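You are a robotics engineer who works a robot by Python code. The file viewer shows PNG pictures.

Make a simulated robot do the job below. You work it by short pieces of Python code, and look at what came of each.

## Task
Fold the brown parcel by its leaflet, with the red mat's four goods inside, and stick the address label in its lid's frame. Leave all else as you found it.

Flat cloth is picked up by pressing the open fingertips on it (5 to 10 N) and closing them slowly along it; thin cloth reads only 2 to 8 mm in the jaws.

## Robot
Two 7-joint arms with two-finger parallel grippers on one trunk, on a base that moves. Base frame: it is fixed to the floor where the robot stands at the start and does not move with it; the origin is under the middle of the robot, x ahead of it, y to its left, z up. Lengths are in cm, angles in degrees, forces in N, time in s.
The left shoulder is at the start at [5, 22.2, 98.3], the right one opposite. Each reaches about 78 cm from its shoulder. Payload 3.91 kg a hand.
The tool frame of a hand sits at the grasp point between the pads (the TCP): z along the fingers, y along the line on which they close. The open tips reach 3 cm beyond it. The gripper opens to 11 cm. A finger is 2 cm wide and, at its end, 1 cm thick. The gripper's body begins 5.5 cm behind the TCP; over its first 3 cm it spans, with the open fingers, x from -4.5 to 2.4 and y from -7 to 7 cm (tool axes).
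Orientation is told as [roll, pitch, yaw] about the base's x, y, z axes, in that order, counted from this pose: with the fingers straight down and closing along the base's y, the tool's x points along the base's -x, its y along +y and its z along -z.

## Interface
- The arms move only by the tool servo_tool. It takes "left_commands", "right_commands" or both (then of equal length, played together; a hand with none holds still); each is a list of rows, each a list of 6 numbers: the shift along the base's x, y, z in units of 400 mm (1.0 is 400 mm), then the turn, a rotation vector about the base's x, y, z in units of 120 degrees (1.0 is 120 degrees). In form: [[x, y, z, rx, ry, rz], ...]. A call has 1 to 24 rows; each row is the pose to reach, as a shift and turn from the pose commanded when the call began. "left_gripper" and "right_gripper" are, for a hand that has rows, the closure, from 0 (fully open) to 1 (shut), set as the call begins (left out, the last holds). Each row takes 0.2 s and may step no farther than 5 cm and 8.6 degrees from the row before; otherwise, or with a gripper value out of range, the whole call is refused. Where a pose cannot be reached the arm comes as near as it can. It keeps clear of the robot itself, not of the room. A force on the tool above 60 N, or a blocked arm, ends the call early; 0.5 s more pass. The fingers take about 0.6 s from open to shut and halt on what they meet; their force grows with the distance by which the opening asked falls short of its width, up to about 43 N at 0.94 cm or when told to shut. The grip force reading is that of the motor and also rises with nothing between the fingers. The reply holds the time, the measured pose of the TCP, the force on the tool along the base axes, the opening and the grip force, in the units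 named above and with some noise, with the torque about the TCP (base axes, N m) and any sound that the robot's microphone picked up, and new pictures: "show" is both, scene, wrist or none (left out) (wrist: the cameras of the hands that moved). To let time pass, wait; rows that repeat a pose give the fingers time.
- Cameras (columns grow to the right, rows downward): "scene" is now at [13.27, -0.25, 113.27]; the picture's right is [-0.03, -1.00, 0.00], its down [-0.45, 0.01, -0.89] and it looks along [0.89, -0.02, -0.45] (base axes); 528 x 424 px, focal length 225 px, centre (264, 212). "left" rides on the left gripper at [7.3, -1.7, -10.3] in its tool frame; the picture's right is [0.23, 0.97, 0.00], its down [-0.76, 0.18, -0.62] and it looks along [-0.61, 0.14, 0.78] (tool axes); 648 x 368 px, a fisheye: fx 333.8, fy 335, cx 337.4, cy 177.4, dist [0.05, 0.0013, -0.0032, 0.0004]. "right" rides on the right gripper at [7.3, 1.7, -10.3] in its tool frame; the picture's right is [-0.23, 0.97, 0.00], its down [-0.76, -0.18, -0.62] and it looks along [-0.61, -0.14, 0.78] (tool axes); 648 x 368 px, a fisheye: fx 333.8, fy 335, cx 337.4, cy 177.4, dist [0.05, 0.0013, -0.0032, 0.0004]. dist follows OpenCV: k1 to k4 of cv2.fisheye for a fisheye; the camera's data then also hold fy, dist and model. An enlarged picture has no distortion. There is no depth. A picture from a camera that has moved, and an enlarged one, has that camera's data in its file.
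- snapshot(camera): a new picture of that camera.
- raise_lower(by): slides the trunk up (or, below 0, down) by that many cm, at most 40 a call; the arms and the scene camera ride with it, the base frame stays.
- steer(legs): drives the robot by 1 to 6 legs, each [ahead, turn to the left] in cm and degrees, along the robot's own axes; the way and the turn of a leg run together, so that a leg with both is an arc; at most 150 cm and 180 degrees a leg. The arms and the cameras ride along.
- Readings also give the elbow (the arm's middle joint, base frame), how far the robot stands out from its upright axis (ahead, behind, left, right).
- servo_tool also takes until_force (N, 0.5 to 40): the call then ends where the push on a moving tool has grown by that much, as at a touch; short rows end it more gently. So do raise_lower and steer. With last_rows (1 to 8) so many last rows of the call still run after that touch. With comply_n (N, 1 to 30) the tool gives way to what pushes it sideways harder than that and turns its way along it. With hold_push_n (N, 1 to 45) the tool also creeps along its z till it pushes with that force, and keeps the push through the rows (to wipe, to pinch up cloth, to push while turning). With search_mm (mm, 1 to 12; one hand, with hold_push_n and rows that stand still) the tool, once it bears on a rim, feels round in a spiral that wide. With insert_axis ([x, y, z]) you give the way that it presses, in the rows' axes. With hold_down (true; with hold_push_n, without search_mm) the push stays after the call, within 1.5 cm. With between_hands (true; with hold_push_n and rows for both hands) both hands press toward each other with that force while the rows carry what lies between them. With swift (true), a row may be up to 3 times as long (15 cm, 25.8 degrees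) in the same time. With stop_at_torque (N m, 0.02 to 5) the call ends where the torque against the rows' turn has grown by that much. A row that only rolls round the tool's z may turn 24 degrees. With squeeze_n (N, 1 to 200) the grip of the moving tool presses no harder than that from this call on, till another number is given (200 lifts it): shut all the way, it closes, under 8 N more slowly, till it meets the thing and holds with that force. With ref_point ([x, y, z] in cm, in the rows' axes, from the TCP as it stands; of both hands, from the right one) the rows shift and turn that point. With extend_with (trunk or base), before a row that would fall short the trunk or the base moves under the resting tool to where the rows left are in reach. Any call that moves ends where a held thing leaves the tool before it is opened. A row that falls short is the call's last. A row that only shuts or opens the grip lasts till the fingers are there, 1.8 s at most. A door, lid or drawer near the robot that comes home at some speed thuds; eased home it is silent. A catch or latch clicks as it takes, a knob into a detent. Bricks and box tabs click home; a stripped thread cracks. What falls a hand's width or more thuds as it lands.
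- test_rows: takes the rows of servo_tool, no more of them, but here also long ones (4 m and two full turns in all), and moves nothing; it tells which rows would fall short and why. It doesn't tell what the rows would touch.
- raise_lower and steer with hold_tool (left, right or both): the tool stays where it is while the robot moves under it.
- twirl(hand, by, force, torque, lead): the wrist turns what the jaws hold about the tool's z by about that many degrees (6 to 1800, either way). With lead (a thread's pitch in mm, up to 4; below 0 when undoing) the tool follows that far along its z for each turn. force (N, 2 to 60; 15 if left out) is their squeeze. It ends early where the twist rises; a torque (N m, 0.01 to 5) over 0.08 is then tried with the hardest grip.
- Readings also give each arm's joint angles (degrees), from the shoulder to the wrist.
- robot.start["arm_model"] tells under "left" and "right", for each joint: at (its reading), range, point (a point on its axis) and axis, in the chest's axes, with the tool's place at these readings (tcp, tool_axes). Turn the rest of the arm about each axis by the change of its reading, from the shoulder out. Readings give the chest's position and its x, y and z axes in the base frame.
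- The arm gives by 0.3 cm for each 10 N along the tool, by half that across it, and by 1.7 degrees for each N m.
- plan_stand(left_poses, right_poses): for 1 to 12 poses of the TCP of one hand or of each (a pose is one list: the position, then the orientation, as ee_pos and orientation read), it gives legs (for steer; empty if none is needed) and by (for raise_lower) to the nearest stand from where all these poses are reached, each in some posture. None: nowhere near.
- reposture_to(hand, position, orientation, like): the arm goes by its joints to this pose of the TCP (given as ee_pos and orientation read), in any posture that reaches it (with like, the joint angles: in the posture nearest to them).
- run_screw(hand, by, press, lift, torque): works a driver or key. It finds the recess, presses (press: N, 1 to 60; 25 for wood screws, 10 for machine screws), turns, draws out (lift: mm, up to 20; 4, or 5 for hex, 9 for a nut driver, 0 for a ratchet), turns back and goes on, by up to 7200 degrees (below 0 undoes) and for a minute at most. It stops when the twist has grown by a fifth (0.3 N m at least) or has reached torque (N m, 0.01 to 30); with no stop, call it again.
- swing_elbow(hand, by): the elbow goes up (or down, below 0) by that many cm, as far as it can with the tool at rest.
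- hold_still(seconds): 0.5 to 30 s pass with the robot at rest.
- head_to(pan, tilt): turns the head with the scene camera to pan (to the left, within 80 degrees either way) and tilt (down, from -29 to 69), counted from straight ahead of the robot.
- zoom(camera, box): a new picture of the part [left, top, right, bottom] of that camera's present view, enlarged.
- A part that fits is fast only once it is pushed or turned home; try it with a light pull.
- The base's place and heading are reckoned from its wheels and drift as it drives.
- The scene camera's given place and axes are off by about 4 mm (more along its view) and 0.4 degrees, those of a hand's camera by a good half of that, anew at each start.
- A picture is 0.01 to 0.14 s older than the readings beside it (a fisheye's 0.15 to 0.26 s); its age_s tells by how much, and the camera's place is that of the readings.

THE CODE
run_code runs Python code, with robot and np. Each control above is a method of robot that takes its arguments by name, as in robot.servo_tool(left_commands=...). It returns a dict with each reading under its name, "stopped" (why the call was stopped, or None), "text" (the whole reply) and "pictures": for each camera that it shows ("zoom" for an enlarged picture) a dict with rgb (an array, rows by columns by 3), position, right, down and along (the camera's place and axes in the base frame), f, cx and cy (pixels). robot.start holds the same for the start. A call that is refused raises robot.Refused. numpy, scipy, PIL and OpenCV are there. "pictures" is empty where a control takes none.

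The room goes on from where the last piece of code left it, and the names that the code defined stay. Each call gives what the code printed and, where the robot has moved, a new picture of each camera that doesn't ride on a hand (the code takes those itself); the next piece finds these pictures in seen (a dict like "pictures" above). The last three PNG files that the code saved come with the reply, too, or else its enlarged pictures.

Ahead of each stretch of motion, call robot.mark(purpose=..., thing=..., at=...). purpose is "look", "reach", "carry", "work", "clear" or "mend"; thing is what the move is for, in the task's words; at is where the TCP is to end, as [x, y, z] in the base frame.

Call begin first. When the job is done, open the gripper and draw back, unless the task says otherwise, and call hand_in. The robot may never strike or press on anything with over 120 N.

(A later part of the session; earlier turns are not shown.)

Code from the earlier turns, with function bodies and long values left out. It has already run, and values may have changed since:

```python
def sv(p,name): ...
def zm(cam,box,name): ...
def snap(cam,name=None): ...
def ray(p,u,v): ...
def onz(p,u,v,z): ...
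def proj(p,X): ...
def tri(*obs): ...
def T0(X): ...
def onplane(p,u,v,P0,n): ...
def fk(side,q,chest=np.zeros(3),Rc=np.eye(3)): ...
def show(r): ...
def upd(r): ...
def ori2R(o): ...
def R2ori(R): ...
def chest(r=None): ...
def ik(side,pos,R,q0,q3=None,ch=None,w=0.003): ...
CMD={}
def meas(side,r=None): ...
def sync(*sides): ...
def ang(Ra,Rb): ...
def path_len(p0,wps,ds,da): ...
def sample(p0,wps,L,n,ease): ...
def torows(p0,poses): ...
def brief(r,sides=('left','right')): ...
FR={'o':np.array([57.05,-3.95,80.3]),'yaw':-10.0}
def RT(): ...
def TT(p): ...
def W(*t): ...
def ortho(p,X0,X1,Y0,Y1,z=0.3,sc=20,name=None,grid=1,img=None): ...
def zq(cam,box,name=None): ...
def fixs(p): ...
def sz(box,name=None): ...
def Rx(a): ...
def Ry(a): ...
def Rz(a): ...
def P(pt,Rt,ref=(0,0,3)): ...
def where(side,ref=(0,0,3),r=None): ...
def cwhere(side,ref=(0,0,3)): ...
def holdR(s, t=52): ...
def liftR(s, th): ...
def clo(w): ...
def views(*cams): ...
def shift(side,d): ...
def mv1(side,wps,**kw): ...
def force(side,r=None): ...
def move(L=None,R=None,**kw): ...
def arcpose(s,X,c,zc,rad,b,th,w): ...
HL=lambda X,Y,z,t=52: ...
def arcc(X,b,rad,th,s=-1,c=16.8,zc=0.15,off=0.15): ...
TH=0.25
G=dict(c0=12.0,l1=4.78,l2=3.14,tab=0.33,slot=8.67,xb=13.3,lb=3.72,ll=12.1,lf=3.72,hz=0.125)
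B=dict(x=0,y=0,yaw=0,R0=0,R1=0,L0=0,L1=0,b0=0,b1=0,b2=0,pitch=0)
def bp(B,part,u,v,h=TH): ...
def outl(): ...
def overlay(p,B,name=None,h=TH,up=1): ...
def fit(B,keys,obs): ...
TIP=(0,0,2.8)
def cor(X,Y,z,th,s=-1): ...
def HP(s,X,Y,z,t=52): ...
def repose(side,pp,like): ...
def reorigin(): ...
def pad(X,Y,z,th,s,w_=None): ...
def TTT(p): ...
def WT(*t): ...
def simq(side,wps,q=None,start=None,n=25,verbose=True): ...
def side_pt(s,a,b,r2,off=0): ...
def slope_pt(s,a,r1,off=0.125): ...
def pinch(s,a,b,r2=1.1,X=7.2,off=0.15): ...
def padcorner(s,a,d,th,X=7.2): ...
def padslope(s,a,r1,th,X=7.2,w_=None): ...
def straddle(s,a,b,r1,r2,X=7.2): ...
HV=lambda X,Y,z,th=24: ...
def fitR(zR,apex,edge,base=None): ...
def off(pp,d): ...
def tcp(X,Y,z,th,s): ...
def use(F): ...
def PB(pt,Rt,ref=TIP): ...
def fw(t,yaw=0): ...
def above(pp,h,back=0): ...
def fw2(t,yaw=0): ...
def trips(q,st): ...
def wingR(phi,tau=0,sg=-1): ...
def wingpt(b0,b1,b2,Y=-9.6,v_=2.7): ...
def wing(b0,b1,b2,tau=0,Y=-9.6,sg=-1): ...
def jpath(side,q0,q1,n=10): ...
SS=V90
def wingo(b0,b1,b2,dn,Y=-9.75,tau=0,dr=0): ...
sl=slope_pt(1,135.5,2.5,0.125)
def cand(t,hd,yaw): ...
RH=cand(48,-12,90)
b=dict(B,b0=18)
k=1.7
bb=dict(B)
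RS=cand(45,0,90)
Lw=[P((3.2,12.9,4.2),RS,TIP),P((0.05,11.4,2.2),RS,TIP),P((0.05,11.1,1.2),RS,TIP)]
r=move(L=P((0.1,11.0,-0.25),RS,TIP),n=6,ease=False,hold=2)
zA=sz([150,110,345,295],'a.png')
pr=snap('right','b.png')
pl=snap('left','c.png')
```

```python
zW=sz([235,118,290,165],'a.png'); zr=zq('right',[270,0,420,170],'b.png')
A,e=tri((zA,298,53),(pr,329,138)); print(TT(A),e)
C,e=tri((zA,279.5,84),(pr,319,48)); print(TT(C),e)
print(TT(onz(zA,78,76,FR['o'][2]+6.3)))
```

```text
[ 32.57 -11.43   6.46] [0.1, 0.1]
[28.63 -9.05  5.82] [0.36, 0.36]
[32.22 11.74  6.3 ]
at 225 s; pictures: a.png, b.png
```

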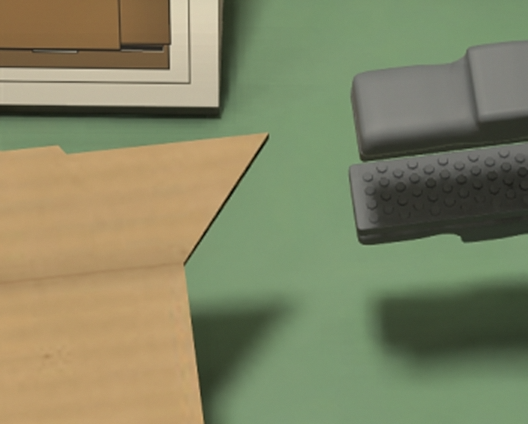

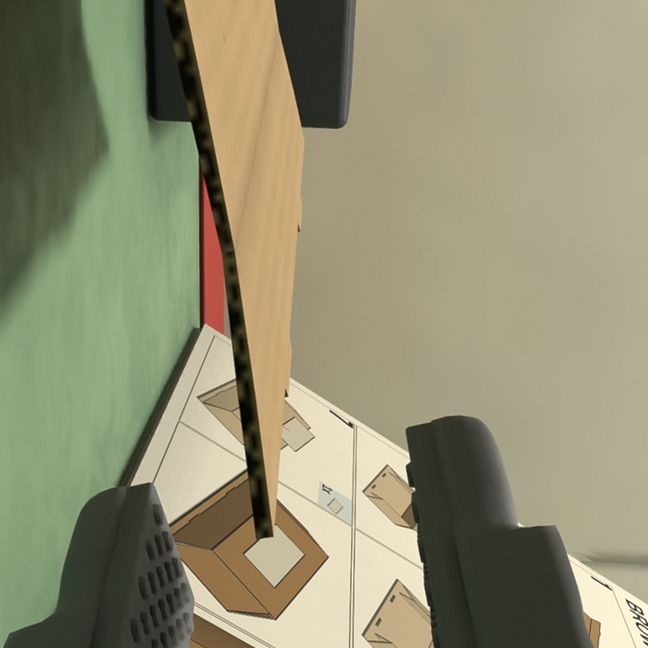

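```python
A,e=tri((zW,269,133),(zr,273,536)); print(TT(A),e)
C,e=tri((zW,184,263),(zr,234,250)); print(TT(C),e)
robot.mark(purpose='reach',thing="right wing of the lid's front flap",at=P((31.3,-9.5,7.2),wingR(14,2),TIP)[0].tolist())
r=move(L=shift('left',(0.02,0,-0.14)),R=P((31.2,-9.6,7.2),wingR(14,2.5),TIP),n=5,hold=2)
zW=sz([235,118,290,165],'a.png'); zr=zq('right',[270,20,420,190],'b.png'); print(where('right',TIP))
```

```text
[ 32.47 -11.59   6.61] [0.13, 0.13]
[29.02 -8.94  5.7 ] [0.06, 0.06]
t 226.3 stopped: None
  left T [ 0.01 13.09  1.7 ] ori [0.2, 45.4, 86.4] F [-0.1 -0.9  2.2] M [-0.03, -0.01, 0.01] w 0.0 g 33.1 elb [-9. 46. 35.] q [  70.   91. -130.  133.  -74.   17.  -81.]
  right T [ 31.2  -12.34   7.3 ] ori [87.4, -14.1, -2.9] F [0.5 0.2 0.9] M [0.01, 0.0, 0.01] w 3.22 g 0.1 elb [  7. -37.  22.] q [ 61.  16. -94.  37.  -2.  73. 137.]
  >> left joints allow a turn about the tool's z of: [90.0, -250.0]
  >> right joints allow a turn about the tool's z of: [40.0, -320.0]
  >> stops so far: 1, the hardest at 84 N
[31.19 -9.54  7.18]
at 226 s; pictures: scene, a.png, b.png
```

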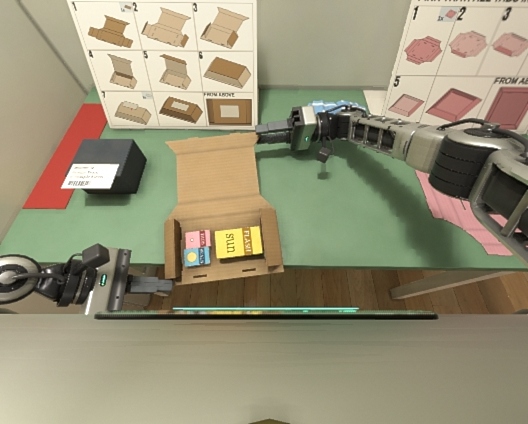

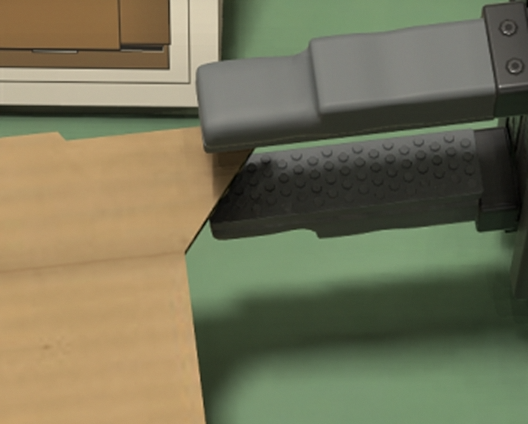

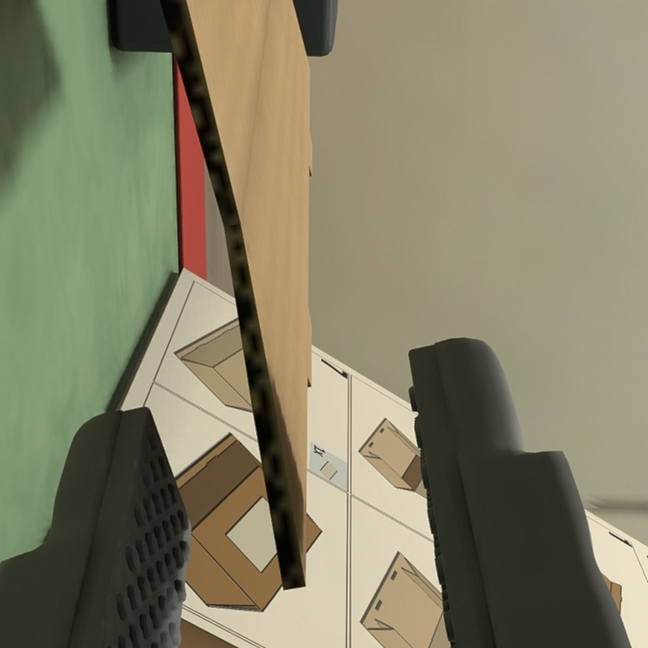

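```python
C,e=tri((zW,187,253),(zr,241,222)); print(TT(C),e)
p_,R_=meas('right'); Ct=R_.T@(C-p_); print('crease corner in tool',Ct)
o_,d_=ray(zr,304,586); L_=np.hypot(2.63,3.72); ts=np.linspace(5,25,2000); pts=o_+ts[:,None]*d_
i=[j for j in range(1999) if (np.linalg.norm(pts[j]-C)-L_)*(np.linalg.norm(pts[j+1]-C)-L_)<0]; print([(R_.T@(pts[j]-p_)).round(2) for j in i], (np.linalg.norm(pts-C,axis=1)).min())
```

```text
[28.75 -9.02  6.38] [0.03, 0.03]
crease corner in tool [ 2.55 -0.15  3.36]
[array([ 0.03, -0.02, -0.43]), array([-1.76, -0.41,  1.94])] 4.302426261557993
at 226 s; pictures: none, as the robot has not moved
```

```python
p_,R_=CMD['right']
robot.mark(purpose='work',thing="pinch the front flap's wing",at=p_.tolist())
r=move(R=(p_+R_@np.array([-0.05,-0.27,0.1]),R_),n=1,hold=2,right_gripper=1,squeeze_n=200)
print(where('right',TIP),force('left'))
if r['right_gripper_width']>0.08:
    RH=cand(48,-14,90)
    Lw=[P((0.05,11.3,1.2),RS,TIP),P((0.3,12.3,3.0),RS,TIP),P((3.5,12.9,5.0),cand(46,-6,90),TIP),P((8.6,11.9,5.0),RH,TIP)]
    robot.mark(purpose='reach',thing='outer slope of the left wall, to hold the parcel',at=P((8.6,sl[0],sl[1]),RH,TIP)[0].tolist())
    r=move(L=Lw[0],n=4,ease=False,quiet=True)
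    r=move(L=Lw[1:],n=6,hold=2); print(force('right'))
zA=sz([150,110,345,295]); b=dict(B,b0=22); overlay(zA,b,'a.png',up=1.7); pr=snap('right','b.png'); pl=snap('left'); overlay(pl,b,'c.png',up=1.5);
```

```text
t 227.0 stopped: None
  right T [ 31.29 -12.31   7.04] ori [87.6, -14.1, -2.9] F [-0.1 -0.5  0.3] M [0.12, 0.0, 0.11] w 0.17 g 42.7 elb [  7. -37.  22.] q [ 61.  15. -93.  35.  -2.  75. 136.]
  >> right joints allow a turn about the tool's z of: [40.0, -320.0]
  >> stops so far: 1, the hardest at 84 N
[31.28 -9.51  6.93] [-0.51  0.17  2.5 ]
t 229.9 stopped: None
  left T [ 9.   13.89  6.98] ori [0.1, 48.2, 72.7] F [-0.6 -0.2  0.4] M [0.01, -0.01, -0.03] w 0.0 g 33.0 elb [-6. 45. 35.] q [  79.   85. -115.  121.  -52.   46.  -93.]
  >> left joints allow a turn about the tool's z of: [80.0, -270.0]
  >> stops so far: 1, the hardest at 84 N
[-0.15 -0.81  0.3 ]
at 230 s; pictures: scene, a.png, b.png, c.png
```

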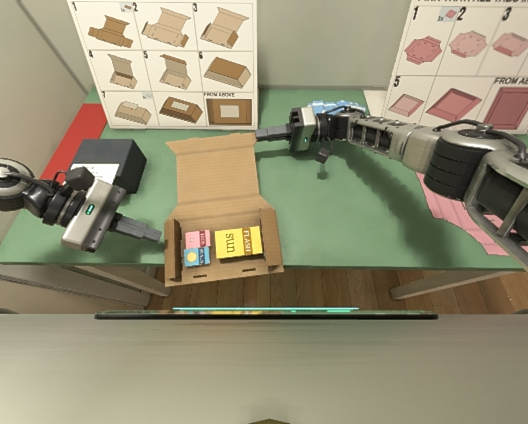

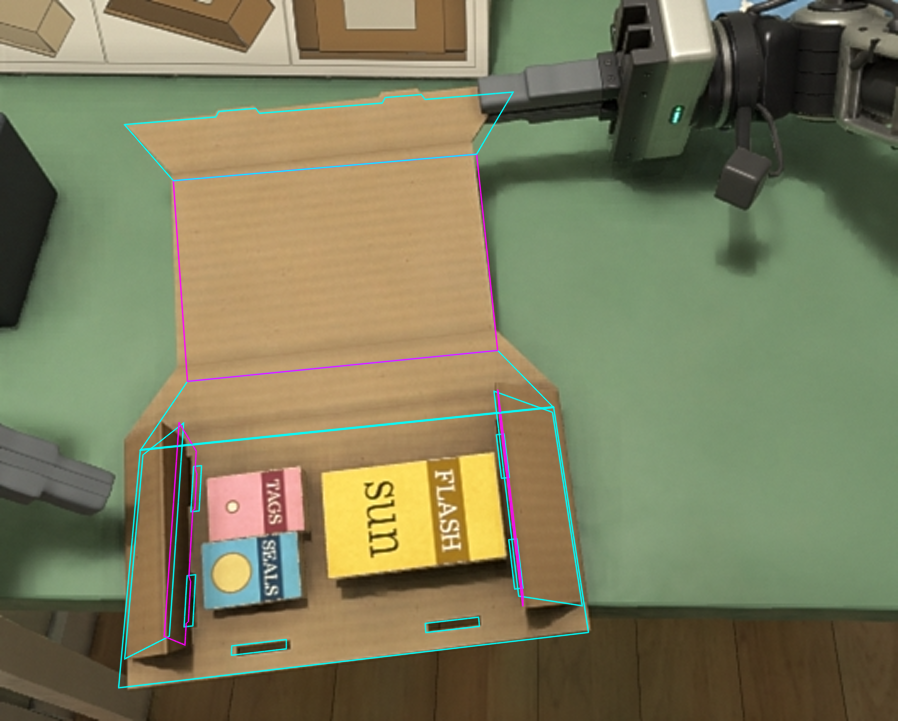

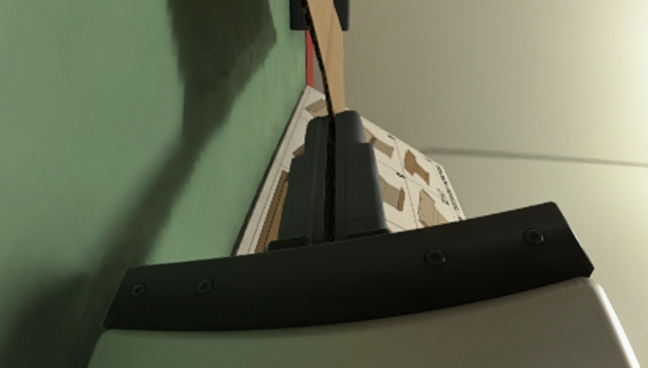

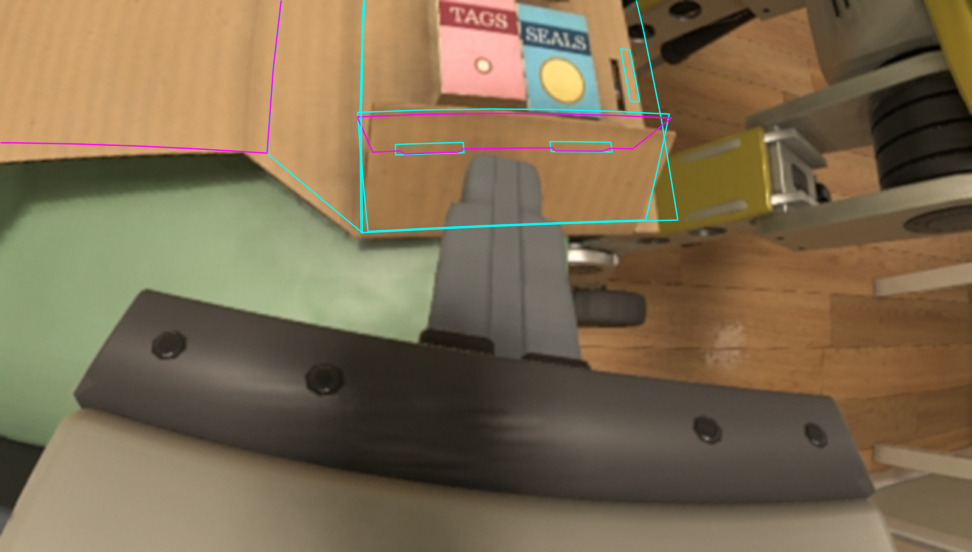

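```python
def wing(b0,b1,b2,tau=0,Y=-9.55): return P(wingpt(b0,b1,b2,Y,2.6),wingR(b0+b1+b2,tau),TIP)
robot.mark(purpose='work',thing='hold the parcel down and start the back fold (step 4)',at=wing(24,0,0)[0].tolist())
r=move(L=[P((8.7,11.1,3.3),RH,TIP),P((8.8,10.7,1.85),RH,TIP)],R=wing(24,0,0),n=8,ease=False,hold=2)
print(where('left',TIP),where('right',TIP))
zA=sz([150,110,345,295]); b=dict(B,b0=24); overlay(zA,b,'a.png',up=1.7); pl=snap('left'); overlay(pl,b,'c.png',up=1.5);
```

```text
t 232.0 stopped: None
  left T [ 9.26 12.95  4.04] ori [-0.6, 48.5, 72.1] F [1.4 4.2 9. ] M [-0.11, 0.04, 0.13] w 0.0 g 33.2 elb [-3. 44. 34.] q [  75.   80. -116.  117.  -50.   40.  -97.]
  right T [ 30.24 -12.42   7.57] ori [89.5, -23.9, -3.2] F [ 0.2 -2.1 -2.8] M [-0.24, -0.03, 0.07] w 0.17 g 42.7 elb [  6. -38.  22.] q [ 60.  18. -91.  42.  -3.  72. 126.]
  >> left joints allow a turn about the tool's z of: [80.0, -280.0]
  >> right joints allow a turn about the tool's z of: [50.0, -310.0]
  >> stops so far: 1, the hardest at 84 N
[ 8.78 10.91  2.18] [30.23 -9.62  7.55]
at 232 s; pictures: scene, a.png, c.png
```

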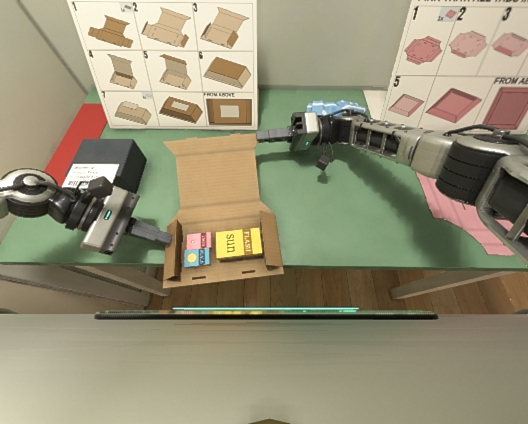

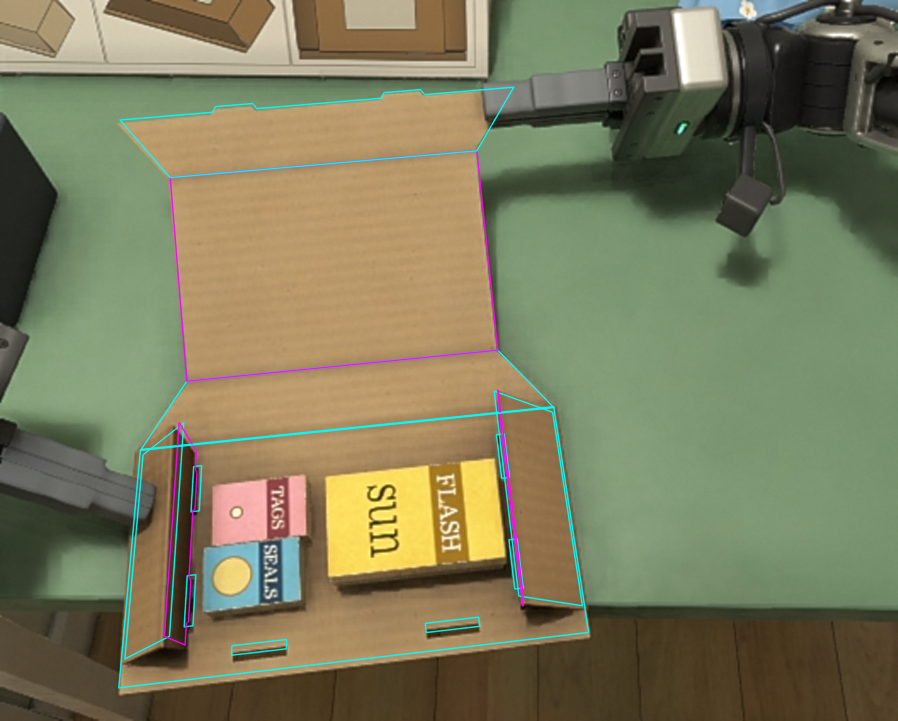

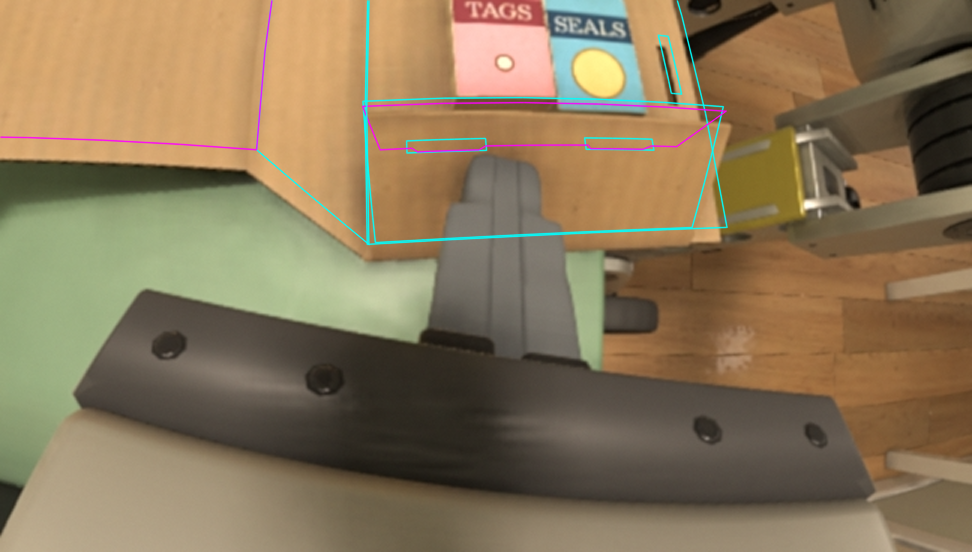

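```python
B.update(x=-0.15); reorigin(); FRB=dict(FR)
robot.mark(purpose='work',thing='fold the back wall and lid upright (step 4)',at=wing(92,0,0)[0].tolist())
r=move(L=shift('left',(0,-0.05,-0.5)),n=2,quiet=True); print(force('left'))
r=move(R=[wing(a_,0,0) for a_ in (30,38,46,54,62)],n=8,hold=1); print(force('left'))
zA=sz([150,110,345,295]); b=dict(B,b0=62); overlay(zA,b,'a.png',up=1.7)
if abs(force('right')).max()<9 and not r['stopped']:
    r=move(R=[wing(a_,0,0) for a_ in (70,78,85,92)],n=7,hold=1); print(force('left'))
    zA=sz([150,110,345,295]); b=dict(B,b0=92); overlay(zA,b,'b.png',up=1.7); pl=snap('left'); overlay(pl,b,'c.png',up=1.5);
```

```text
[ 2.25  3.95 15.4 ]
t 235.3 stopped: None
  right T [ 21.94 -12.31  16.29] ori [87.8, -62.3, -1.8] F [-0.8  1.3 -7. ] M [-1.03, -0.03, -0.05] w 0.19 g 42.6 elb [  0. -48.  24.] q [ 59.  42. -83.  89. -12.  49. 100.]
  >> right joints allow a turn about the tool's z of: [110.0, -300.0]
  >> stops so far: 1, the hardest at 84 N
[ 0.79  1.75 17.3 ]
t 237.2 stopped: None
  right T [ 12.8  -12.35  18.57] ori [-85.0, -87.8, 170.1] F [ 2.  -0.9 -5.3] M [-0.9, -0.08, -0.62] w 0.2 g 43.0 elb [ -6. -53.  24.] q [ 48.  55. -75. 114. -19.  37.  74.]
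  >> right joints allow a turn about the tool's z of: [150.0, -280.0]
  >> stops so far: 1, the hardest at 84 N
[-1.26  0.92 13.3 ]
at 237 s; pictures: scene, a.png, b.png, c.png
```

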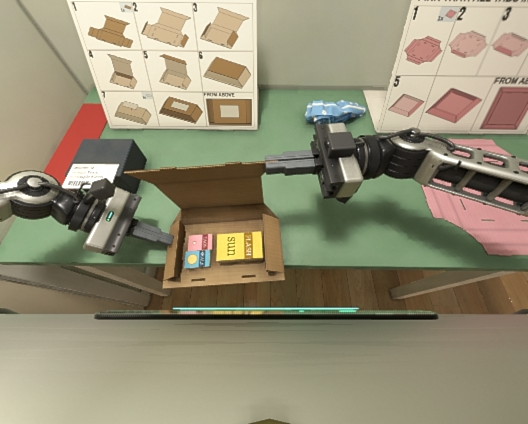

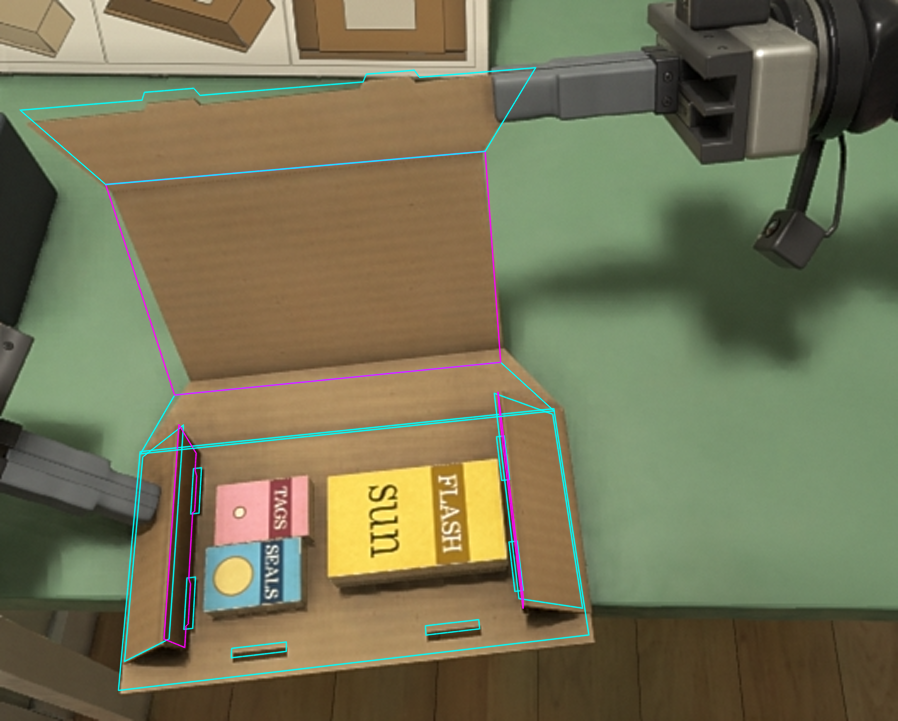

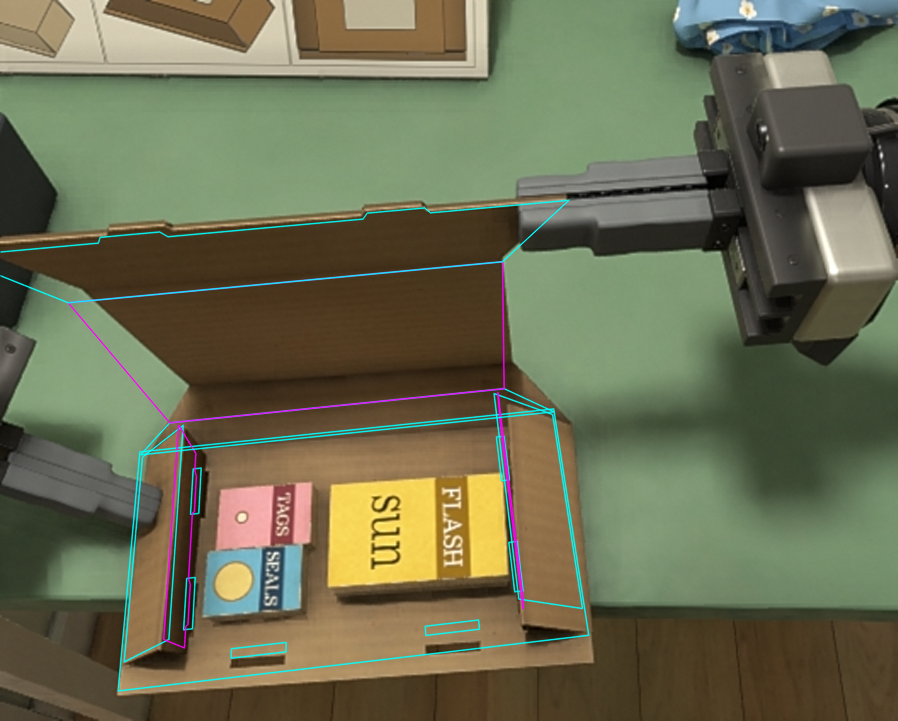

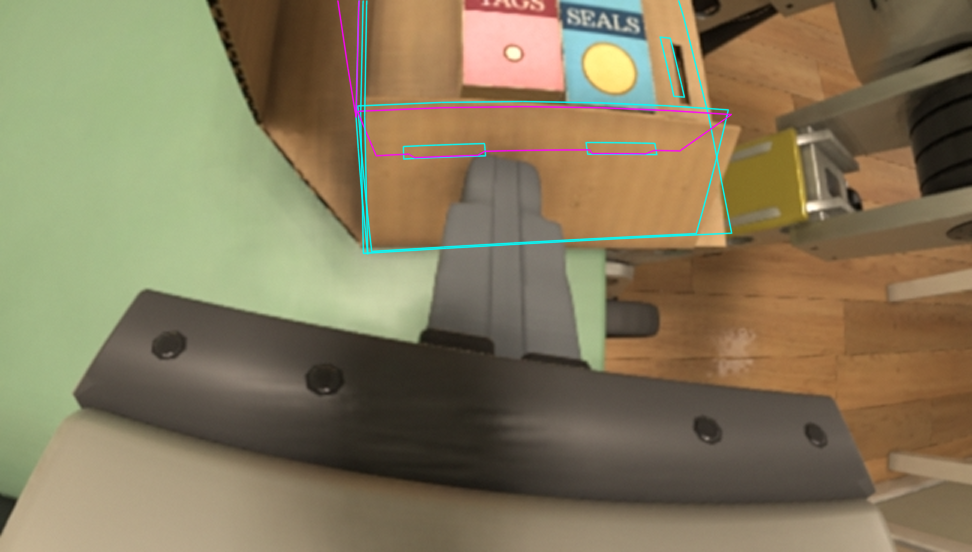

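```python
_bp=bp
def bp(B,part,u,v,h=TH):
    p=_bp(dict(B,x=0,y=0,yaw=0,z=0),part,u,v,h)
    if B.get('roll') or B.get('pitch'):
        c=np.array([4.4,12,0]); p=Rx(-B.get('roll',0))@Ry(-B.get('pitch',0))@(p-c)+c
    return Rz(B['yaw'])@p+np.array([B['x'],B['y'],B.get('z',0)])
k=1.7
b=dict(B,b0=45,b1=55,b2=-10,roll=1,pitch=0)
obs=[(zA,('base',12,0),(118/k,695/k)),(zA,('base',-12,0),(594/k,662/k)),(zA,('base',-12,13.3),(574/k,423/k)),(zA,('b1',-9.07,0),(512/k,362/k)),(zA,('b1',9.07,0),(189/k,385/k)),(zA,('b2',-9.07,0),(504/k,258/k)),(zA,('b2',9.07,0),(81/k,289/k)),(zA,('b2',3.7,3.72),(173/k,231/k)),(zA,('b2',-3.7,3.72),(362/k,216/k)),(zA,('base',-6.4,0.97),(481/k,650/k)),(zA,('base',6.4,0.97),(231/k,667/k))]
fit(b,['x','y','yaw','roll','pitch','b0','b1','b2'],obs)
overlay(zA,b,'a.png',up=1.7)
print(bp(b,'b2',-9.55,2.6,0.125),where('right',TIP))
p_,R_=meas('right'); print('tool axes',(RT().T@R_).round(3))
pr=snap('right'); overlay(pr,b,'b.png',up=1.5); zW=sz([240,145,300,215],'c.png')
```

```text
{'x': -0.87, 'y': 0.02, 'yaw': -3.41, 'roll': 2.52, 'pitch': 3.23, 'b0': 40.1, 'b1': 55.17, 'b2': -3.86} res 0.21
[12.57 -9.54 18.67] [12.86 -9.55 18.56]
tool axes [[ 0.04 -1.    0.02]
 [-0.    0.02  1.  ]
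 [-1.   -0.04 -0.  ]]
at 237 s; pictures: a.png, b.png, c.png
```

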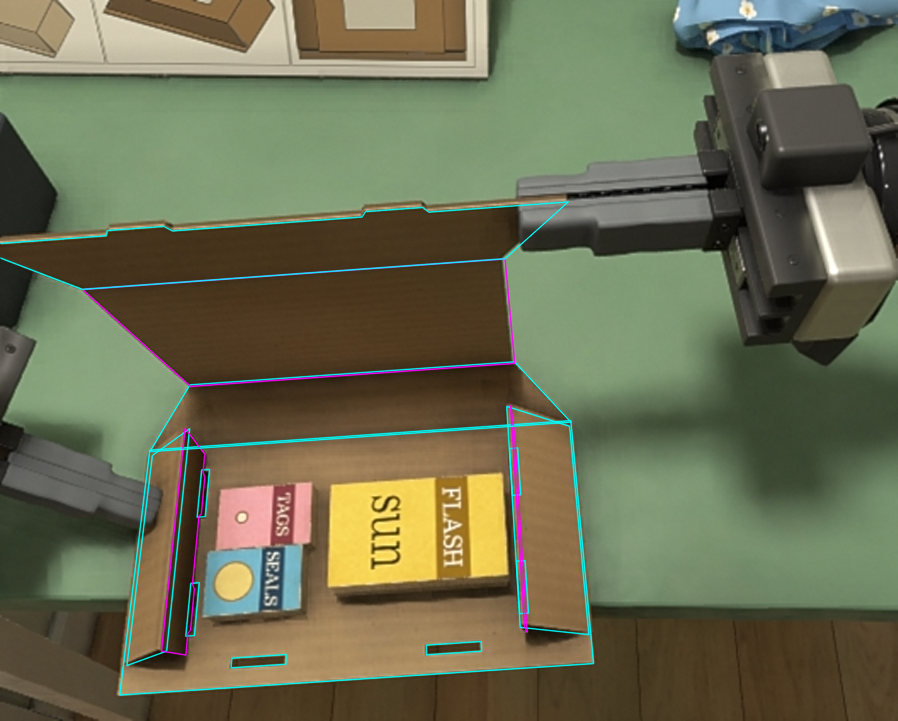

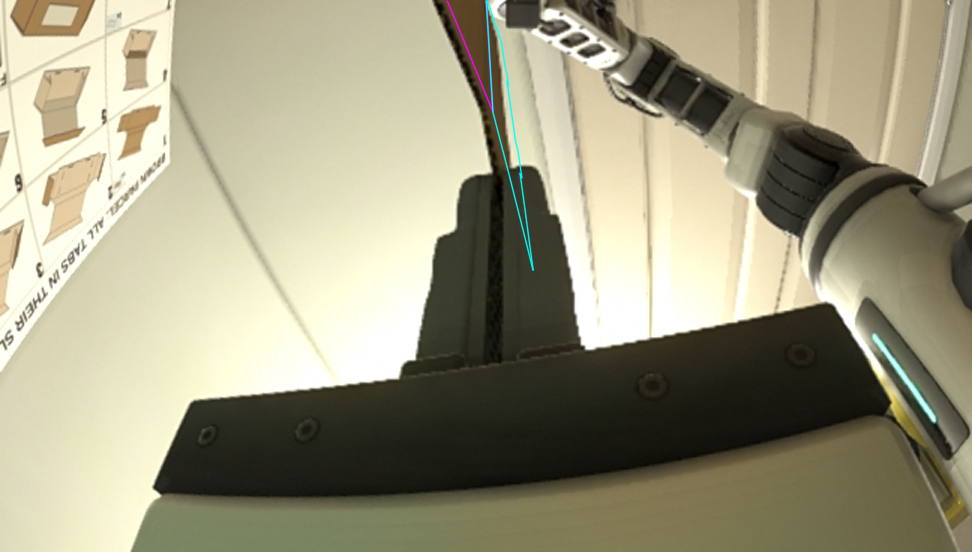

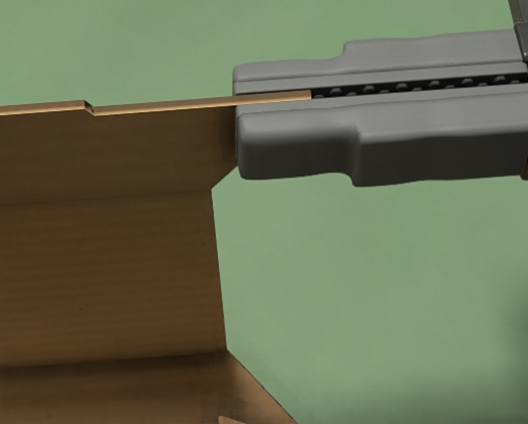

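```python
B.update(x=b['x'],y=b['y'],yaw=b['yaw']); reorigin(); FRB=dict(FR)
print(where('right',TIP),cwhere('right',TIP),wingpt(40,55,-3,-9.55,2.6))
robot.mark(purpose='work',thing='ease the lid at upright (step 4)',at=wing(41,55,-2)[0].tolist())
r=move(R=wing(41,55,-2),n=4,hold=2); print(force('left'),where('right',TIP))
zA=sz([150,110,345,295]); b=dict(B,b0=41,b1=55,b2=-2); overlay(zA,b,'a.png',up=1.7)
```

```text
[14.27 -8.74 18.56] [14.07 -8.75 18.53] [15.   -9.55 17.17]
t 238.5 stopped: None
  right T [ 14.74 -12.38  17.31] ori [-116.7, -85.8, -160.5] F [ 1.1 -1.5  1.4] M [0.29, -0.04, -0.14] w 0.19 g 42.9 elb [ -4. -53.  23.] q [ 43.  55. -72. 113. -16.  38.  67.]
  >> right joints allow a turn about the tool's z of: [160.0, -280.0]
  >> stops so far: 1, the hardest at 84 N
[ 0.79 -0.71  6.  ] [14.74 -9.58 17.4 ]
at 239 s; pictures: scene, a.png
```

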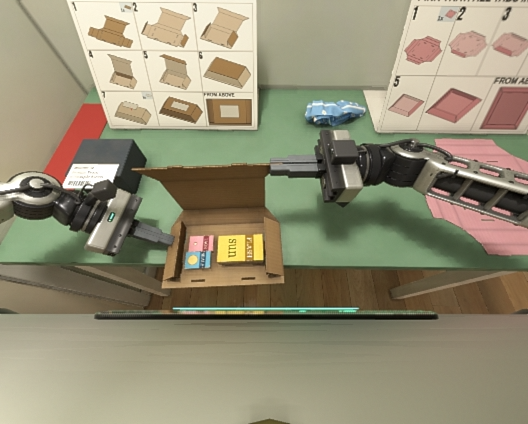

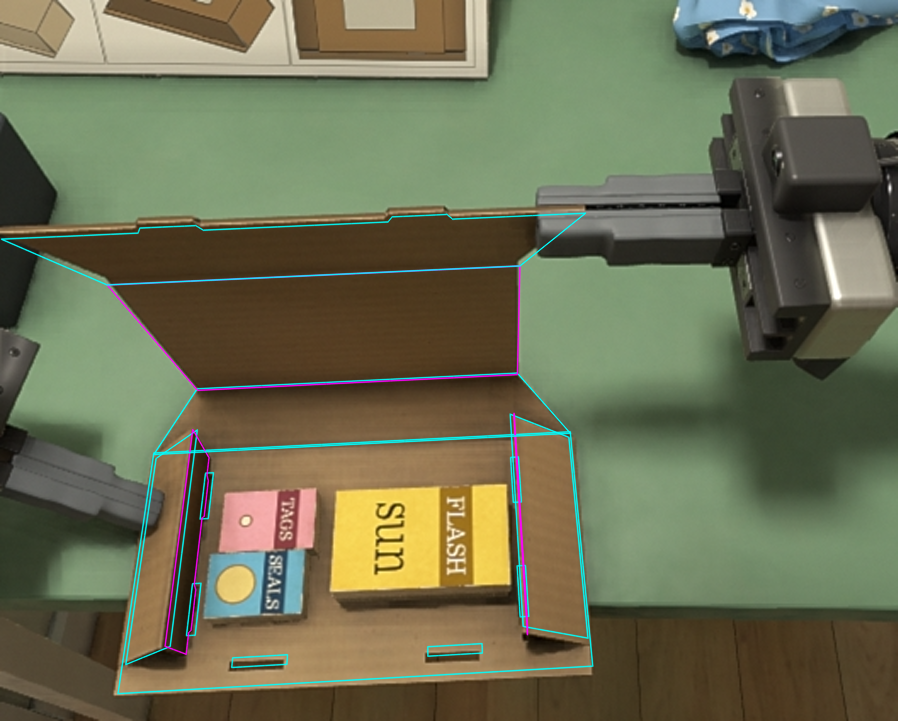

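```python
import inspect
print(B); print(G); print(FR)
p=sz([150,110,345,295],'a.png')
```

```text
{'x': 0, 'y': 0, 'yaw': 0, 'R0': 135.5, 'R1': 135.5, 'L0': 135.5, 'L1': 135.5, 'b0': 0, 'b1': 0, 'b2': 0, 'pitch': 0}
{'c0': 12.0, 'l1': 4.78, 'l2': 3.14, 'tab': 0.33, 'slot': 8.67, 'xb': 13.3, 'lb': 3.72, 'll': 12.1, 'lf': 3.72, 'hz': 0.125}
{'o': array([50.55, -6.17, 80.28]), 'yaw': np.float64(-7.101786418736883)}
at 239 s; pictures: a.png
```

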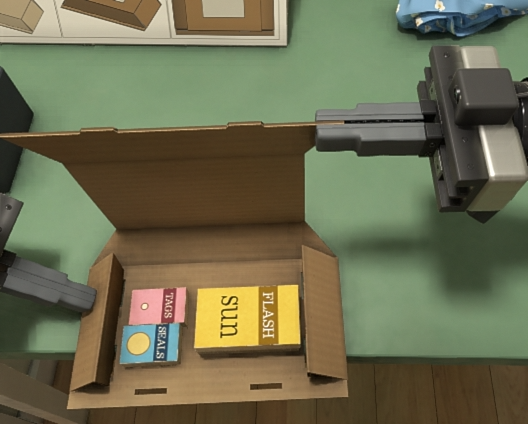

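```python
s=snap('scene','s.png')
Bn=dict(B,b0=41,b1=55,b2=-2)
p=sz([150,110,345,295])
overlay(p,Bn,'a.png',up=2)
z=zq('scene',[130,40,280,140],'b.png')
```

```text
at 239 s; pictures: s.png, a.png, b.png
```

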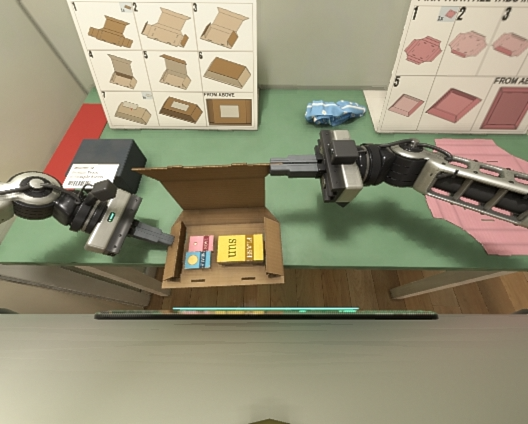

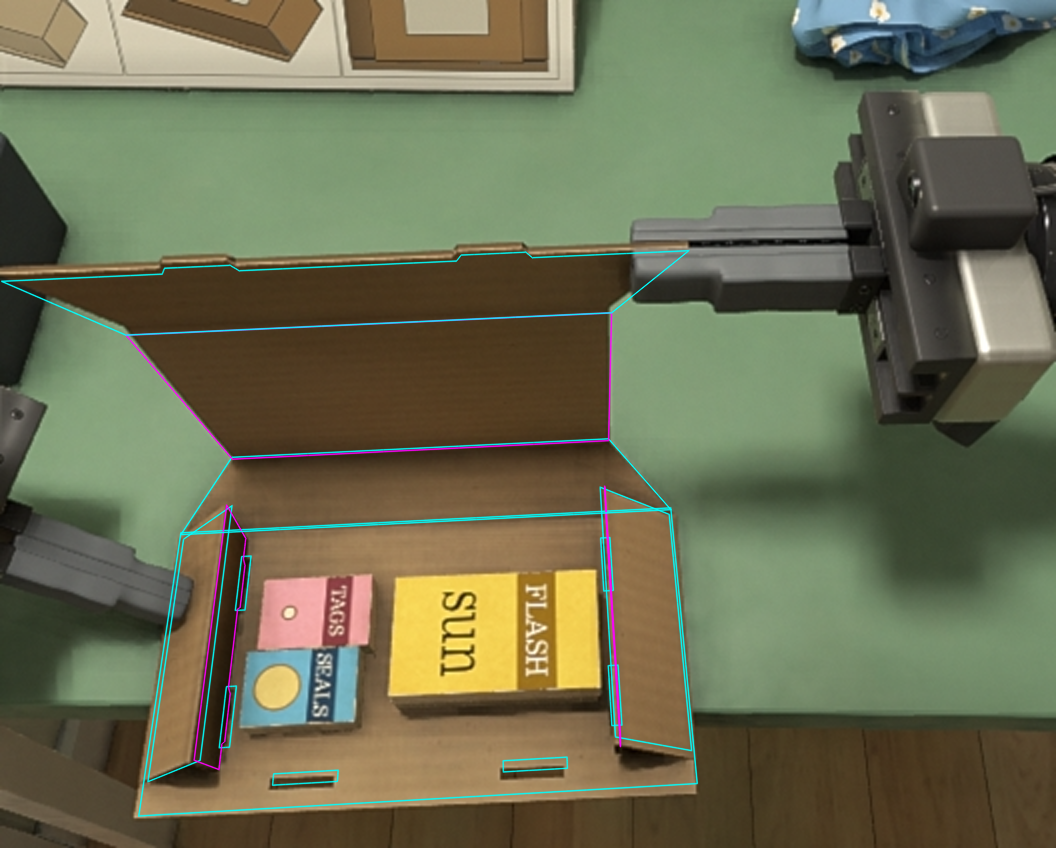

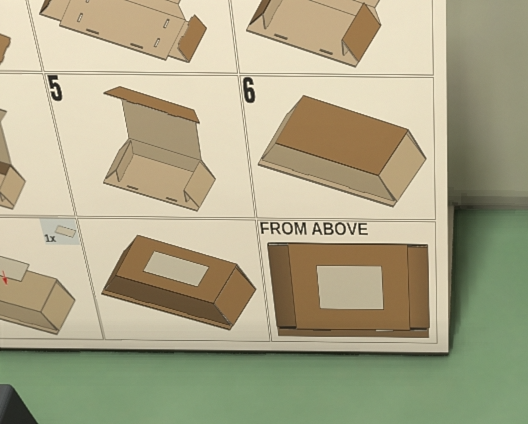

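```python
Bn=dict(B,b0=41,b1=55,b2=-2)
obs=[(p,('base',12,0,0.1),np.array([135,816])/2),(p,('base',-12,0,0.1),np.array([696,793])/2),
     (p,('base',5,1.21),np.array([305,780])/2),(p,('base',-5,1.21),np.array([535,768])/2),
     (p,('b0',9.07,3.72),np.array([232,458])/2),(p,('b0',-9.07,3.72),np.array([609,440])/2)]
fit(Bn,['x','y','yaw','b0'],obs)
obs2=[(p,('b1',9.07,12.1),np.array([128,334])/2),(p,('b1',-9.07,12.1),np.array([610,313])/2),(p,('b2',5,4.05),np.array([198,261])/2),(p,('b2',-5,4.05),np.array([490,248])/2)]
fit(Bn,['b1','b2'],obs2)
overlay(p,Bn,'a.png',up=2)
print(where('right',TIP),bp(Bn,'b2',-9.55,2.6,0.125),wingpt(41,55,-2,-9.55,2.6))
print(where('left',TIP),force('left'),force('right'))
wp=[wing(41,55,b) for b in range(10,166,10)]+[wing(41,55,165)]
move(R=wp,test=True,da=8)
```

```text
{'x': -0.15, 'y': 0.08, 'yaw': -0.53, 'b0': 39.81} res 0.13
{'b1': 55.56, 'b2': -4.33} res 0.16
[14.74 -9.58 17.4 ] [14.74 -9.6  17.15] [14.66 -9.55 17.19]
[ 9.01 11.26  1.59] [ 0.79 -0.71  6.  ] [ 1.09 -1.48  1.4 ]
every row is in reach
at 239 s; pictures: scene, a.png
```

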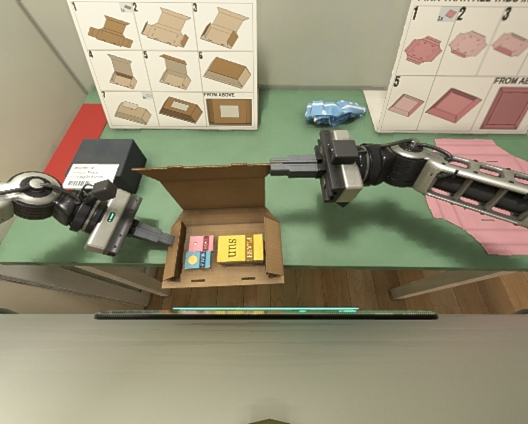

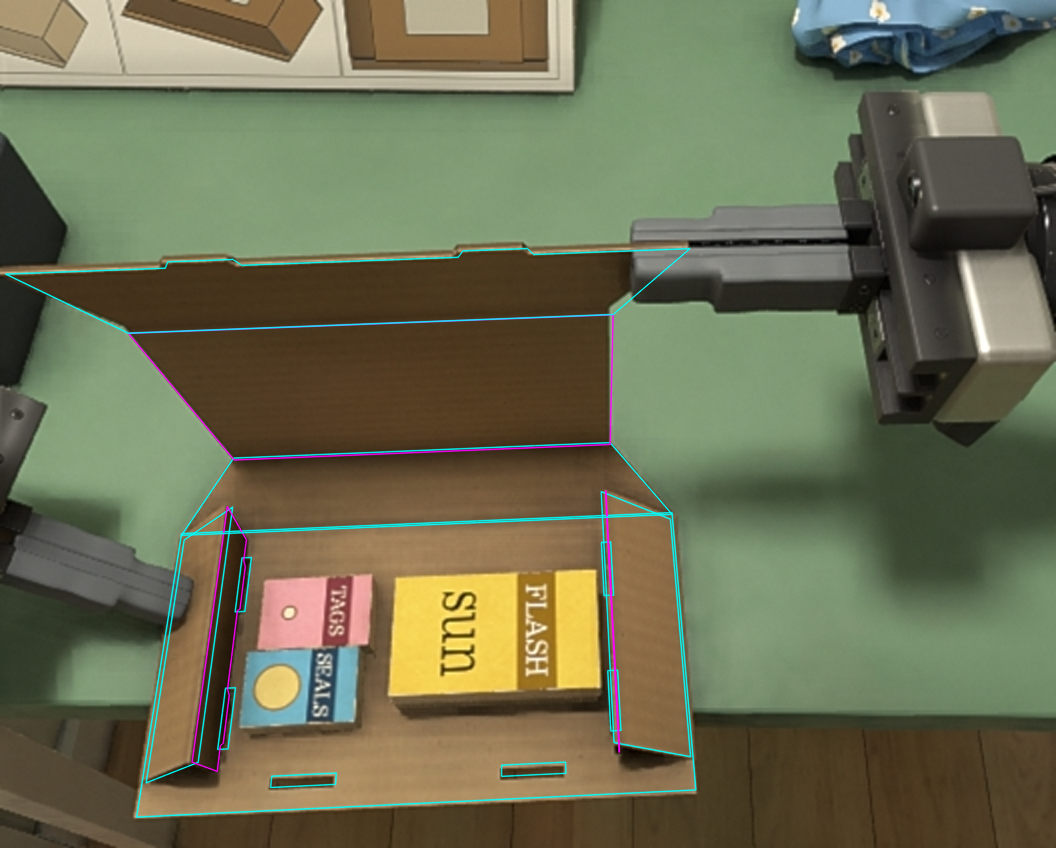

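```python
B.update(x=Bn['x'],y=Bn['y'],yaw=Bn['yaw']); reorigin(); FRB=dict(FR)
Lp=shift('left',(0,-0.1,-0.75))
robot.mark(purpose='work',thing="brown parcel's floor (hold it down)",at=list(map(float,Lp[0])))
move(L=Lp,n=3)
wp=[wing(40,56,b) for b in range(10,101,10)]
robot.mark(purpose='work',thing="brown parcel's front flap",at=list(map(float,wp[-1][0])))
r=move(R=wp,da=7.5)
print(force('left'),force('right'))
p=sz([150,110,345,295])
overlay(p,dict(B,b0=40,b1=56,b2=100),'a.png',up=2)
```

```text
t 239.3 stopped: None
  left T [ 9.51 13.22  3.36] ori [-0.7, 48.9, 71.7] F [-3.5  4.5 24.6] M [-0.33, 0.06, -0.04] w 0.0 g 33.6 elb [-4. 44. 33.] q [  73.   79. -116.  116.  -49.   40. -100.]
  >> left joints allow a turn about the tool's z of: [70.0, -280.0]
  >> stops so far: 1, the hardest at 84 N
t 243.2 stopped: None
  right T [ 12.26 -12.6   13.97] ori [-90.2, 16.0, 173.3] F [-0.6 -6.2  0.6] M [-0.47, 0.21, 0.45] w 0.2 g 42.9 elb [ -8. -52.  18.] q [ 20.  50. -52. 113. -38.  44. -23.]
  >> right joints allow a turn about the tool's z of: [270.0, -170.0]
  >> stops so far: 1, the hardest at 84 N
[-0.11  5.33 22.4 ] [-0.58 -6.23  0.6 ]
at 243 s; pictures: scene, a.png
```

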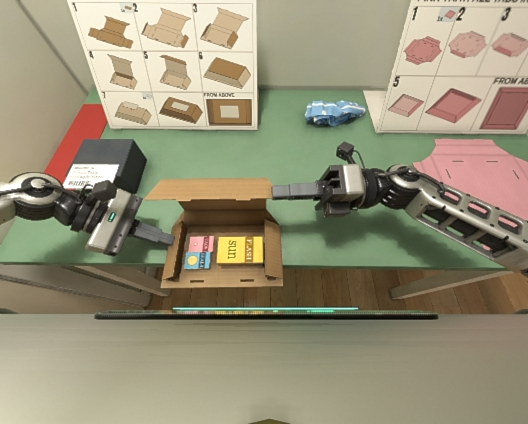

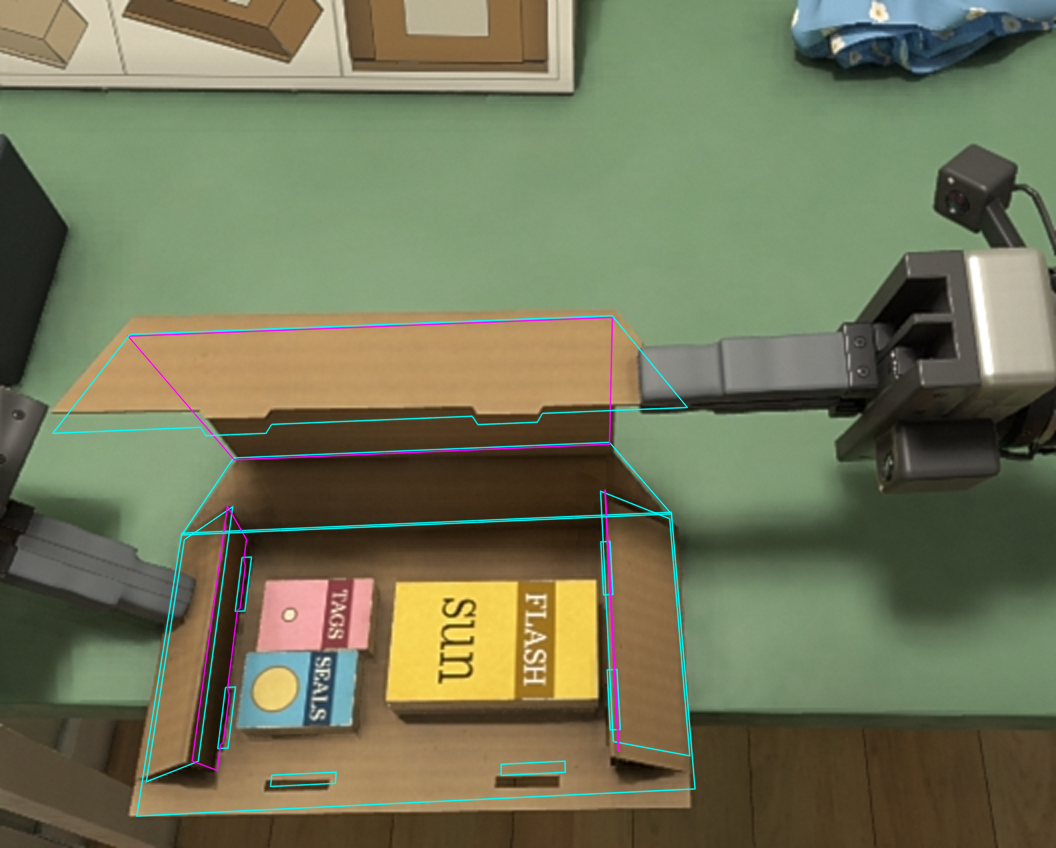

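```python
Bn=dict(B,b0=40,b1=56,b2=100,roll=0)
obs=[(p,('base',12,0,0.1),np.array([129,815])/2),(p,('base',-12,0,0.1),np.array([691,808])/2),
     (p,('base',5,1.21),np.array([298,785])/2),(p,('base',-5,1.21),np.array([528,781])/2),
     (p,('b0',9.07,3.72),np.array([235,459])/2),(p,('b0',-9.07,3.72),np.array([612,452])/2)]
fit(Bn,['x','y','yaw','b0'],obs)
fit(Bn,['x','y','yaw','b0','roll'],obs)
obs2=[(p,('b1',9.07,12.1,0),np.array([133,318])/2),(p,('b1',-9.07,12.1,0),np.array([615,311])/2),(p,('b2',11.7,3.72,0.1),np.array([53,412])/2),(p,('b2',-5,4.05,0.1),np.array([508,415])/2)]
fit(Bn,['b1','b2'],obs2)
overlay(p,Bn,'a.png',up=2)
pr=snap('right'); overlay(pr,Bn,'b.png',up=2)
pl=snap('left'); overlay(pl,Bn,'c.png',up=2)
print(where('right',TIP),bp(Bn,'b2',-9.55,2.6,0.125))
print(RT().T@meas('right')[1])
```

```text
{'x': -0.37, 'y': 0.29, 'yaw': -1.66, 'b0': 40.59} res 0.1
{'x': -0.4, 'y': 0.29, 'yaw': -1.85, 'b0': 42.11, 'roll': 0.73} res 0.1
{'b1': 50.47, 'b2': 105.33} res 0.2
[12.21 -9.8  13.98] [12.33 -9.5  14.18]
[[ 0.96  0.28 -0.02]
 [ 0.02  0.01  1.  ]
 [ 0.28 -0.96  0.  ]]
at 243 s; pictures: a.png, b.png, c.png
```

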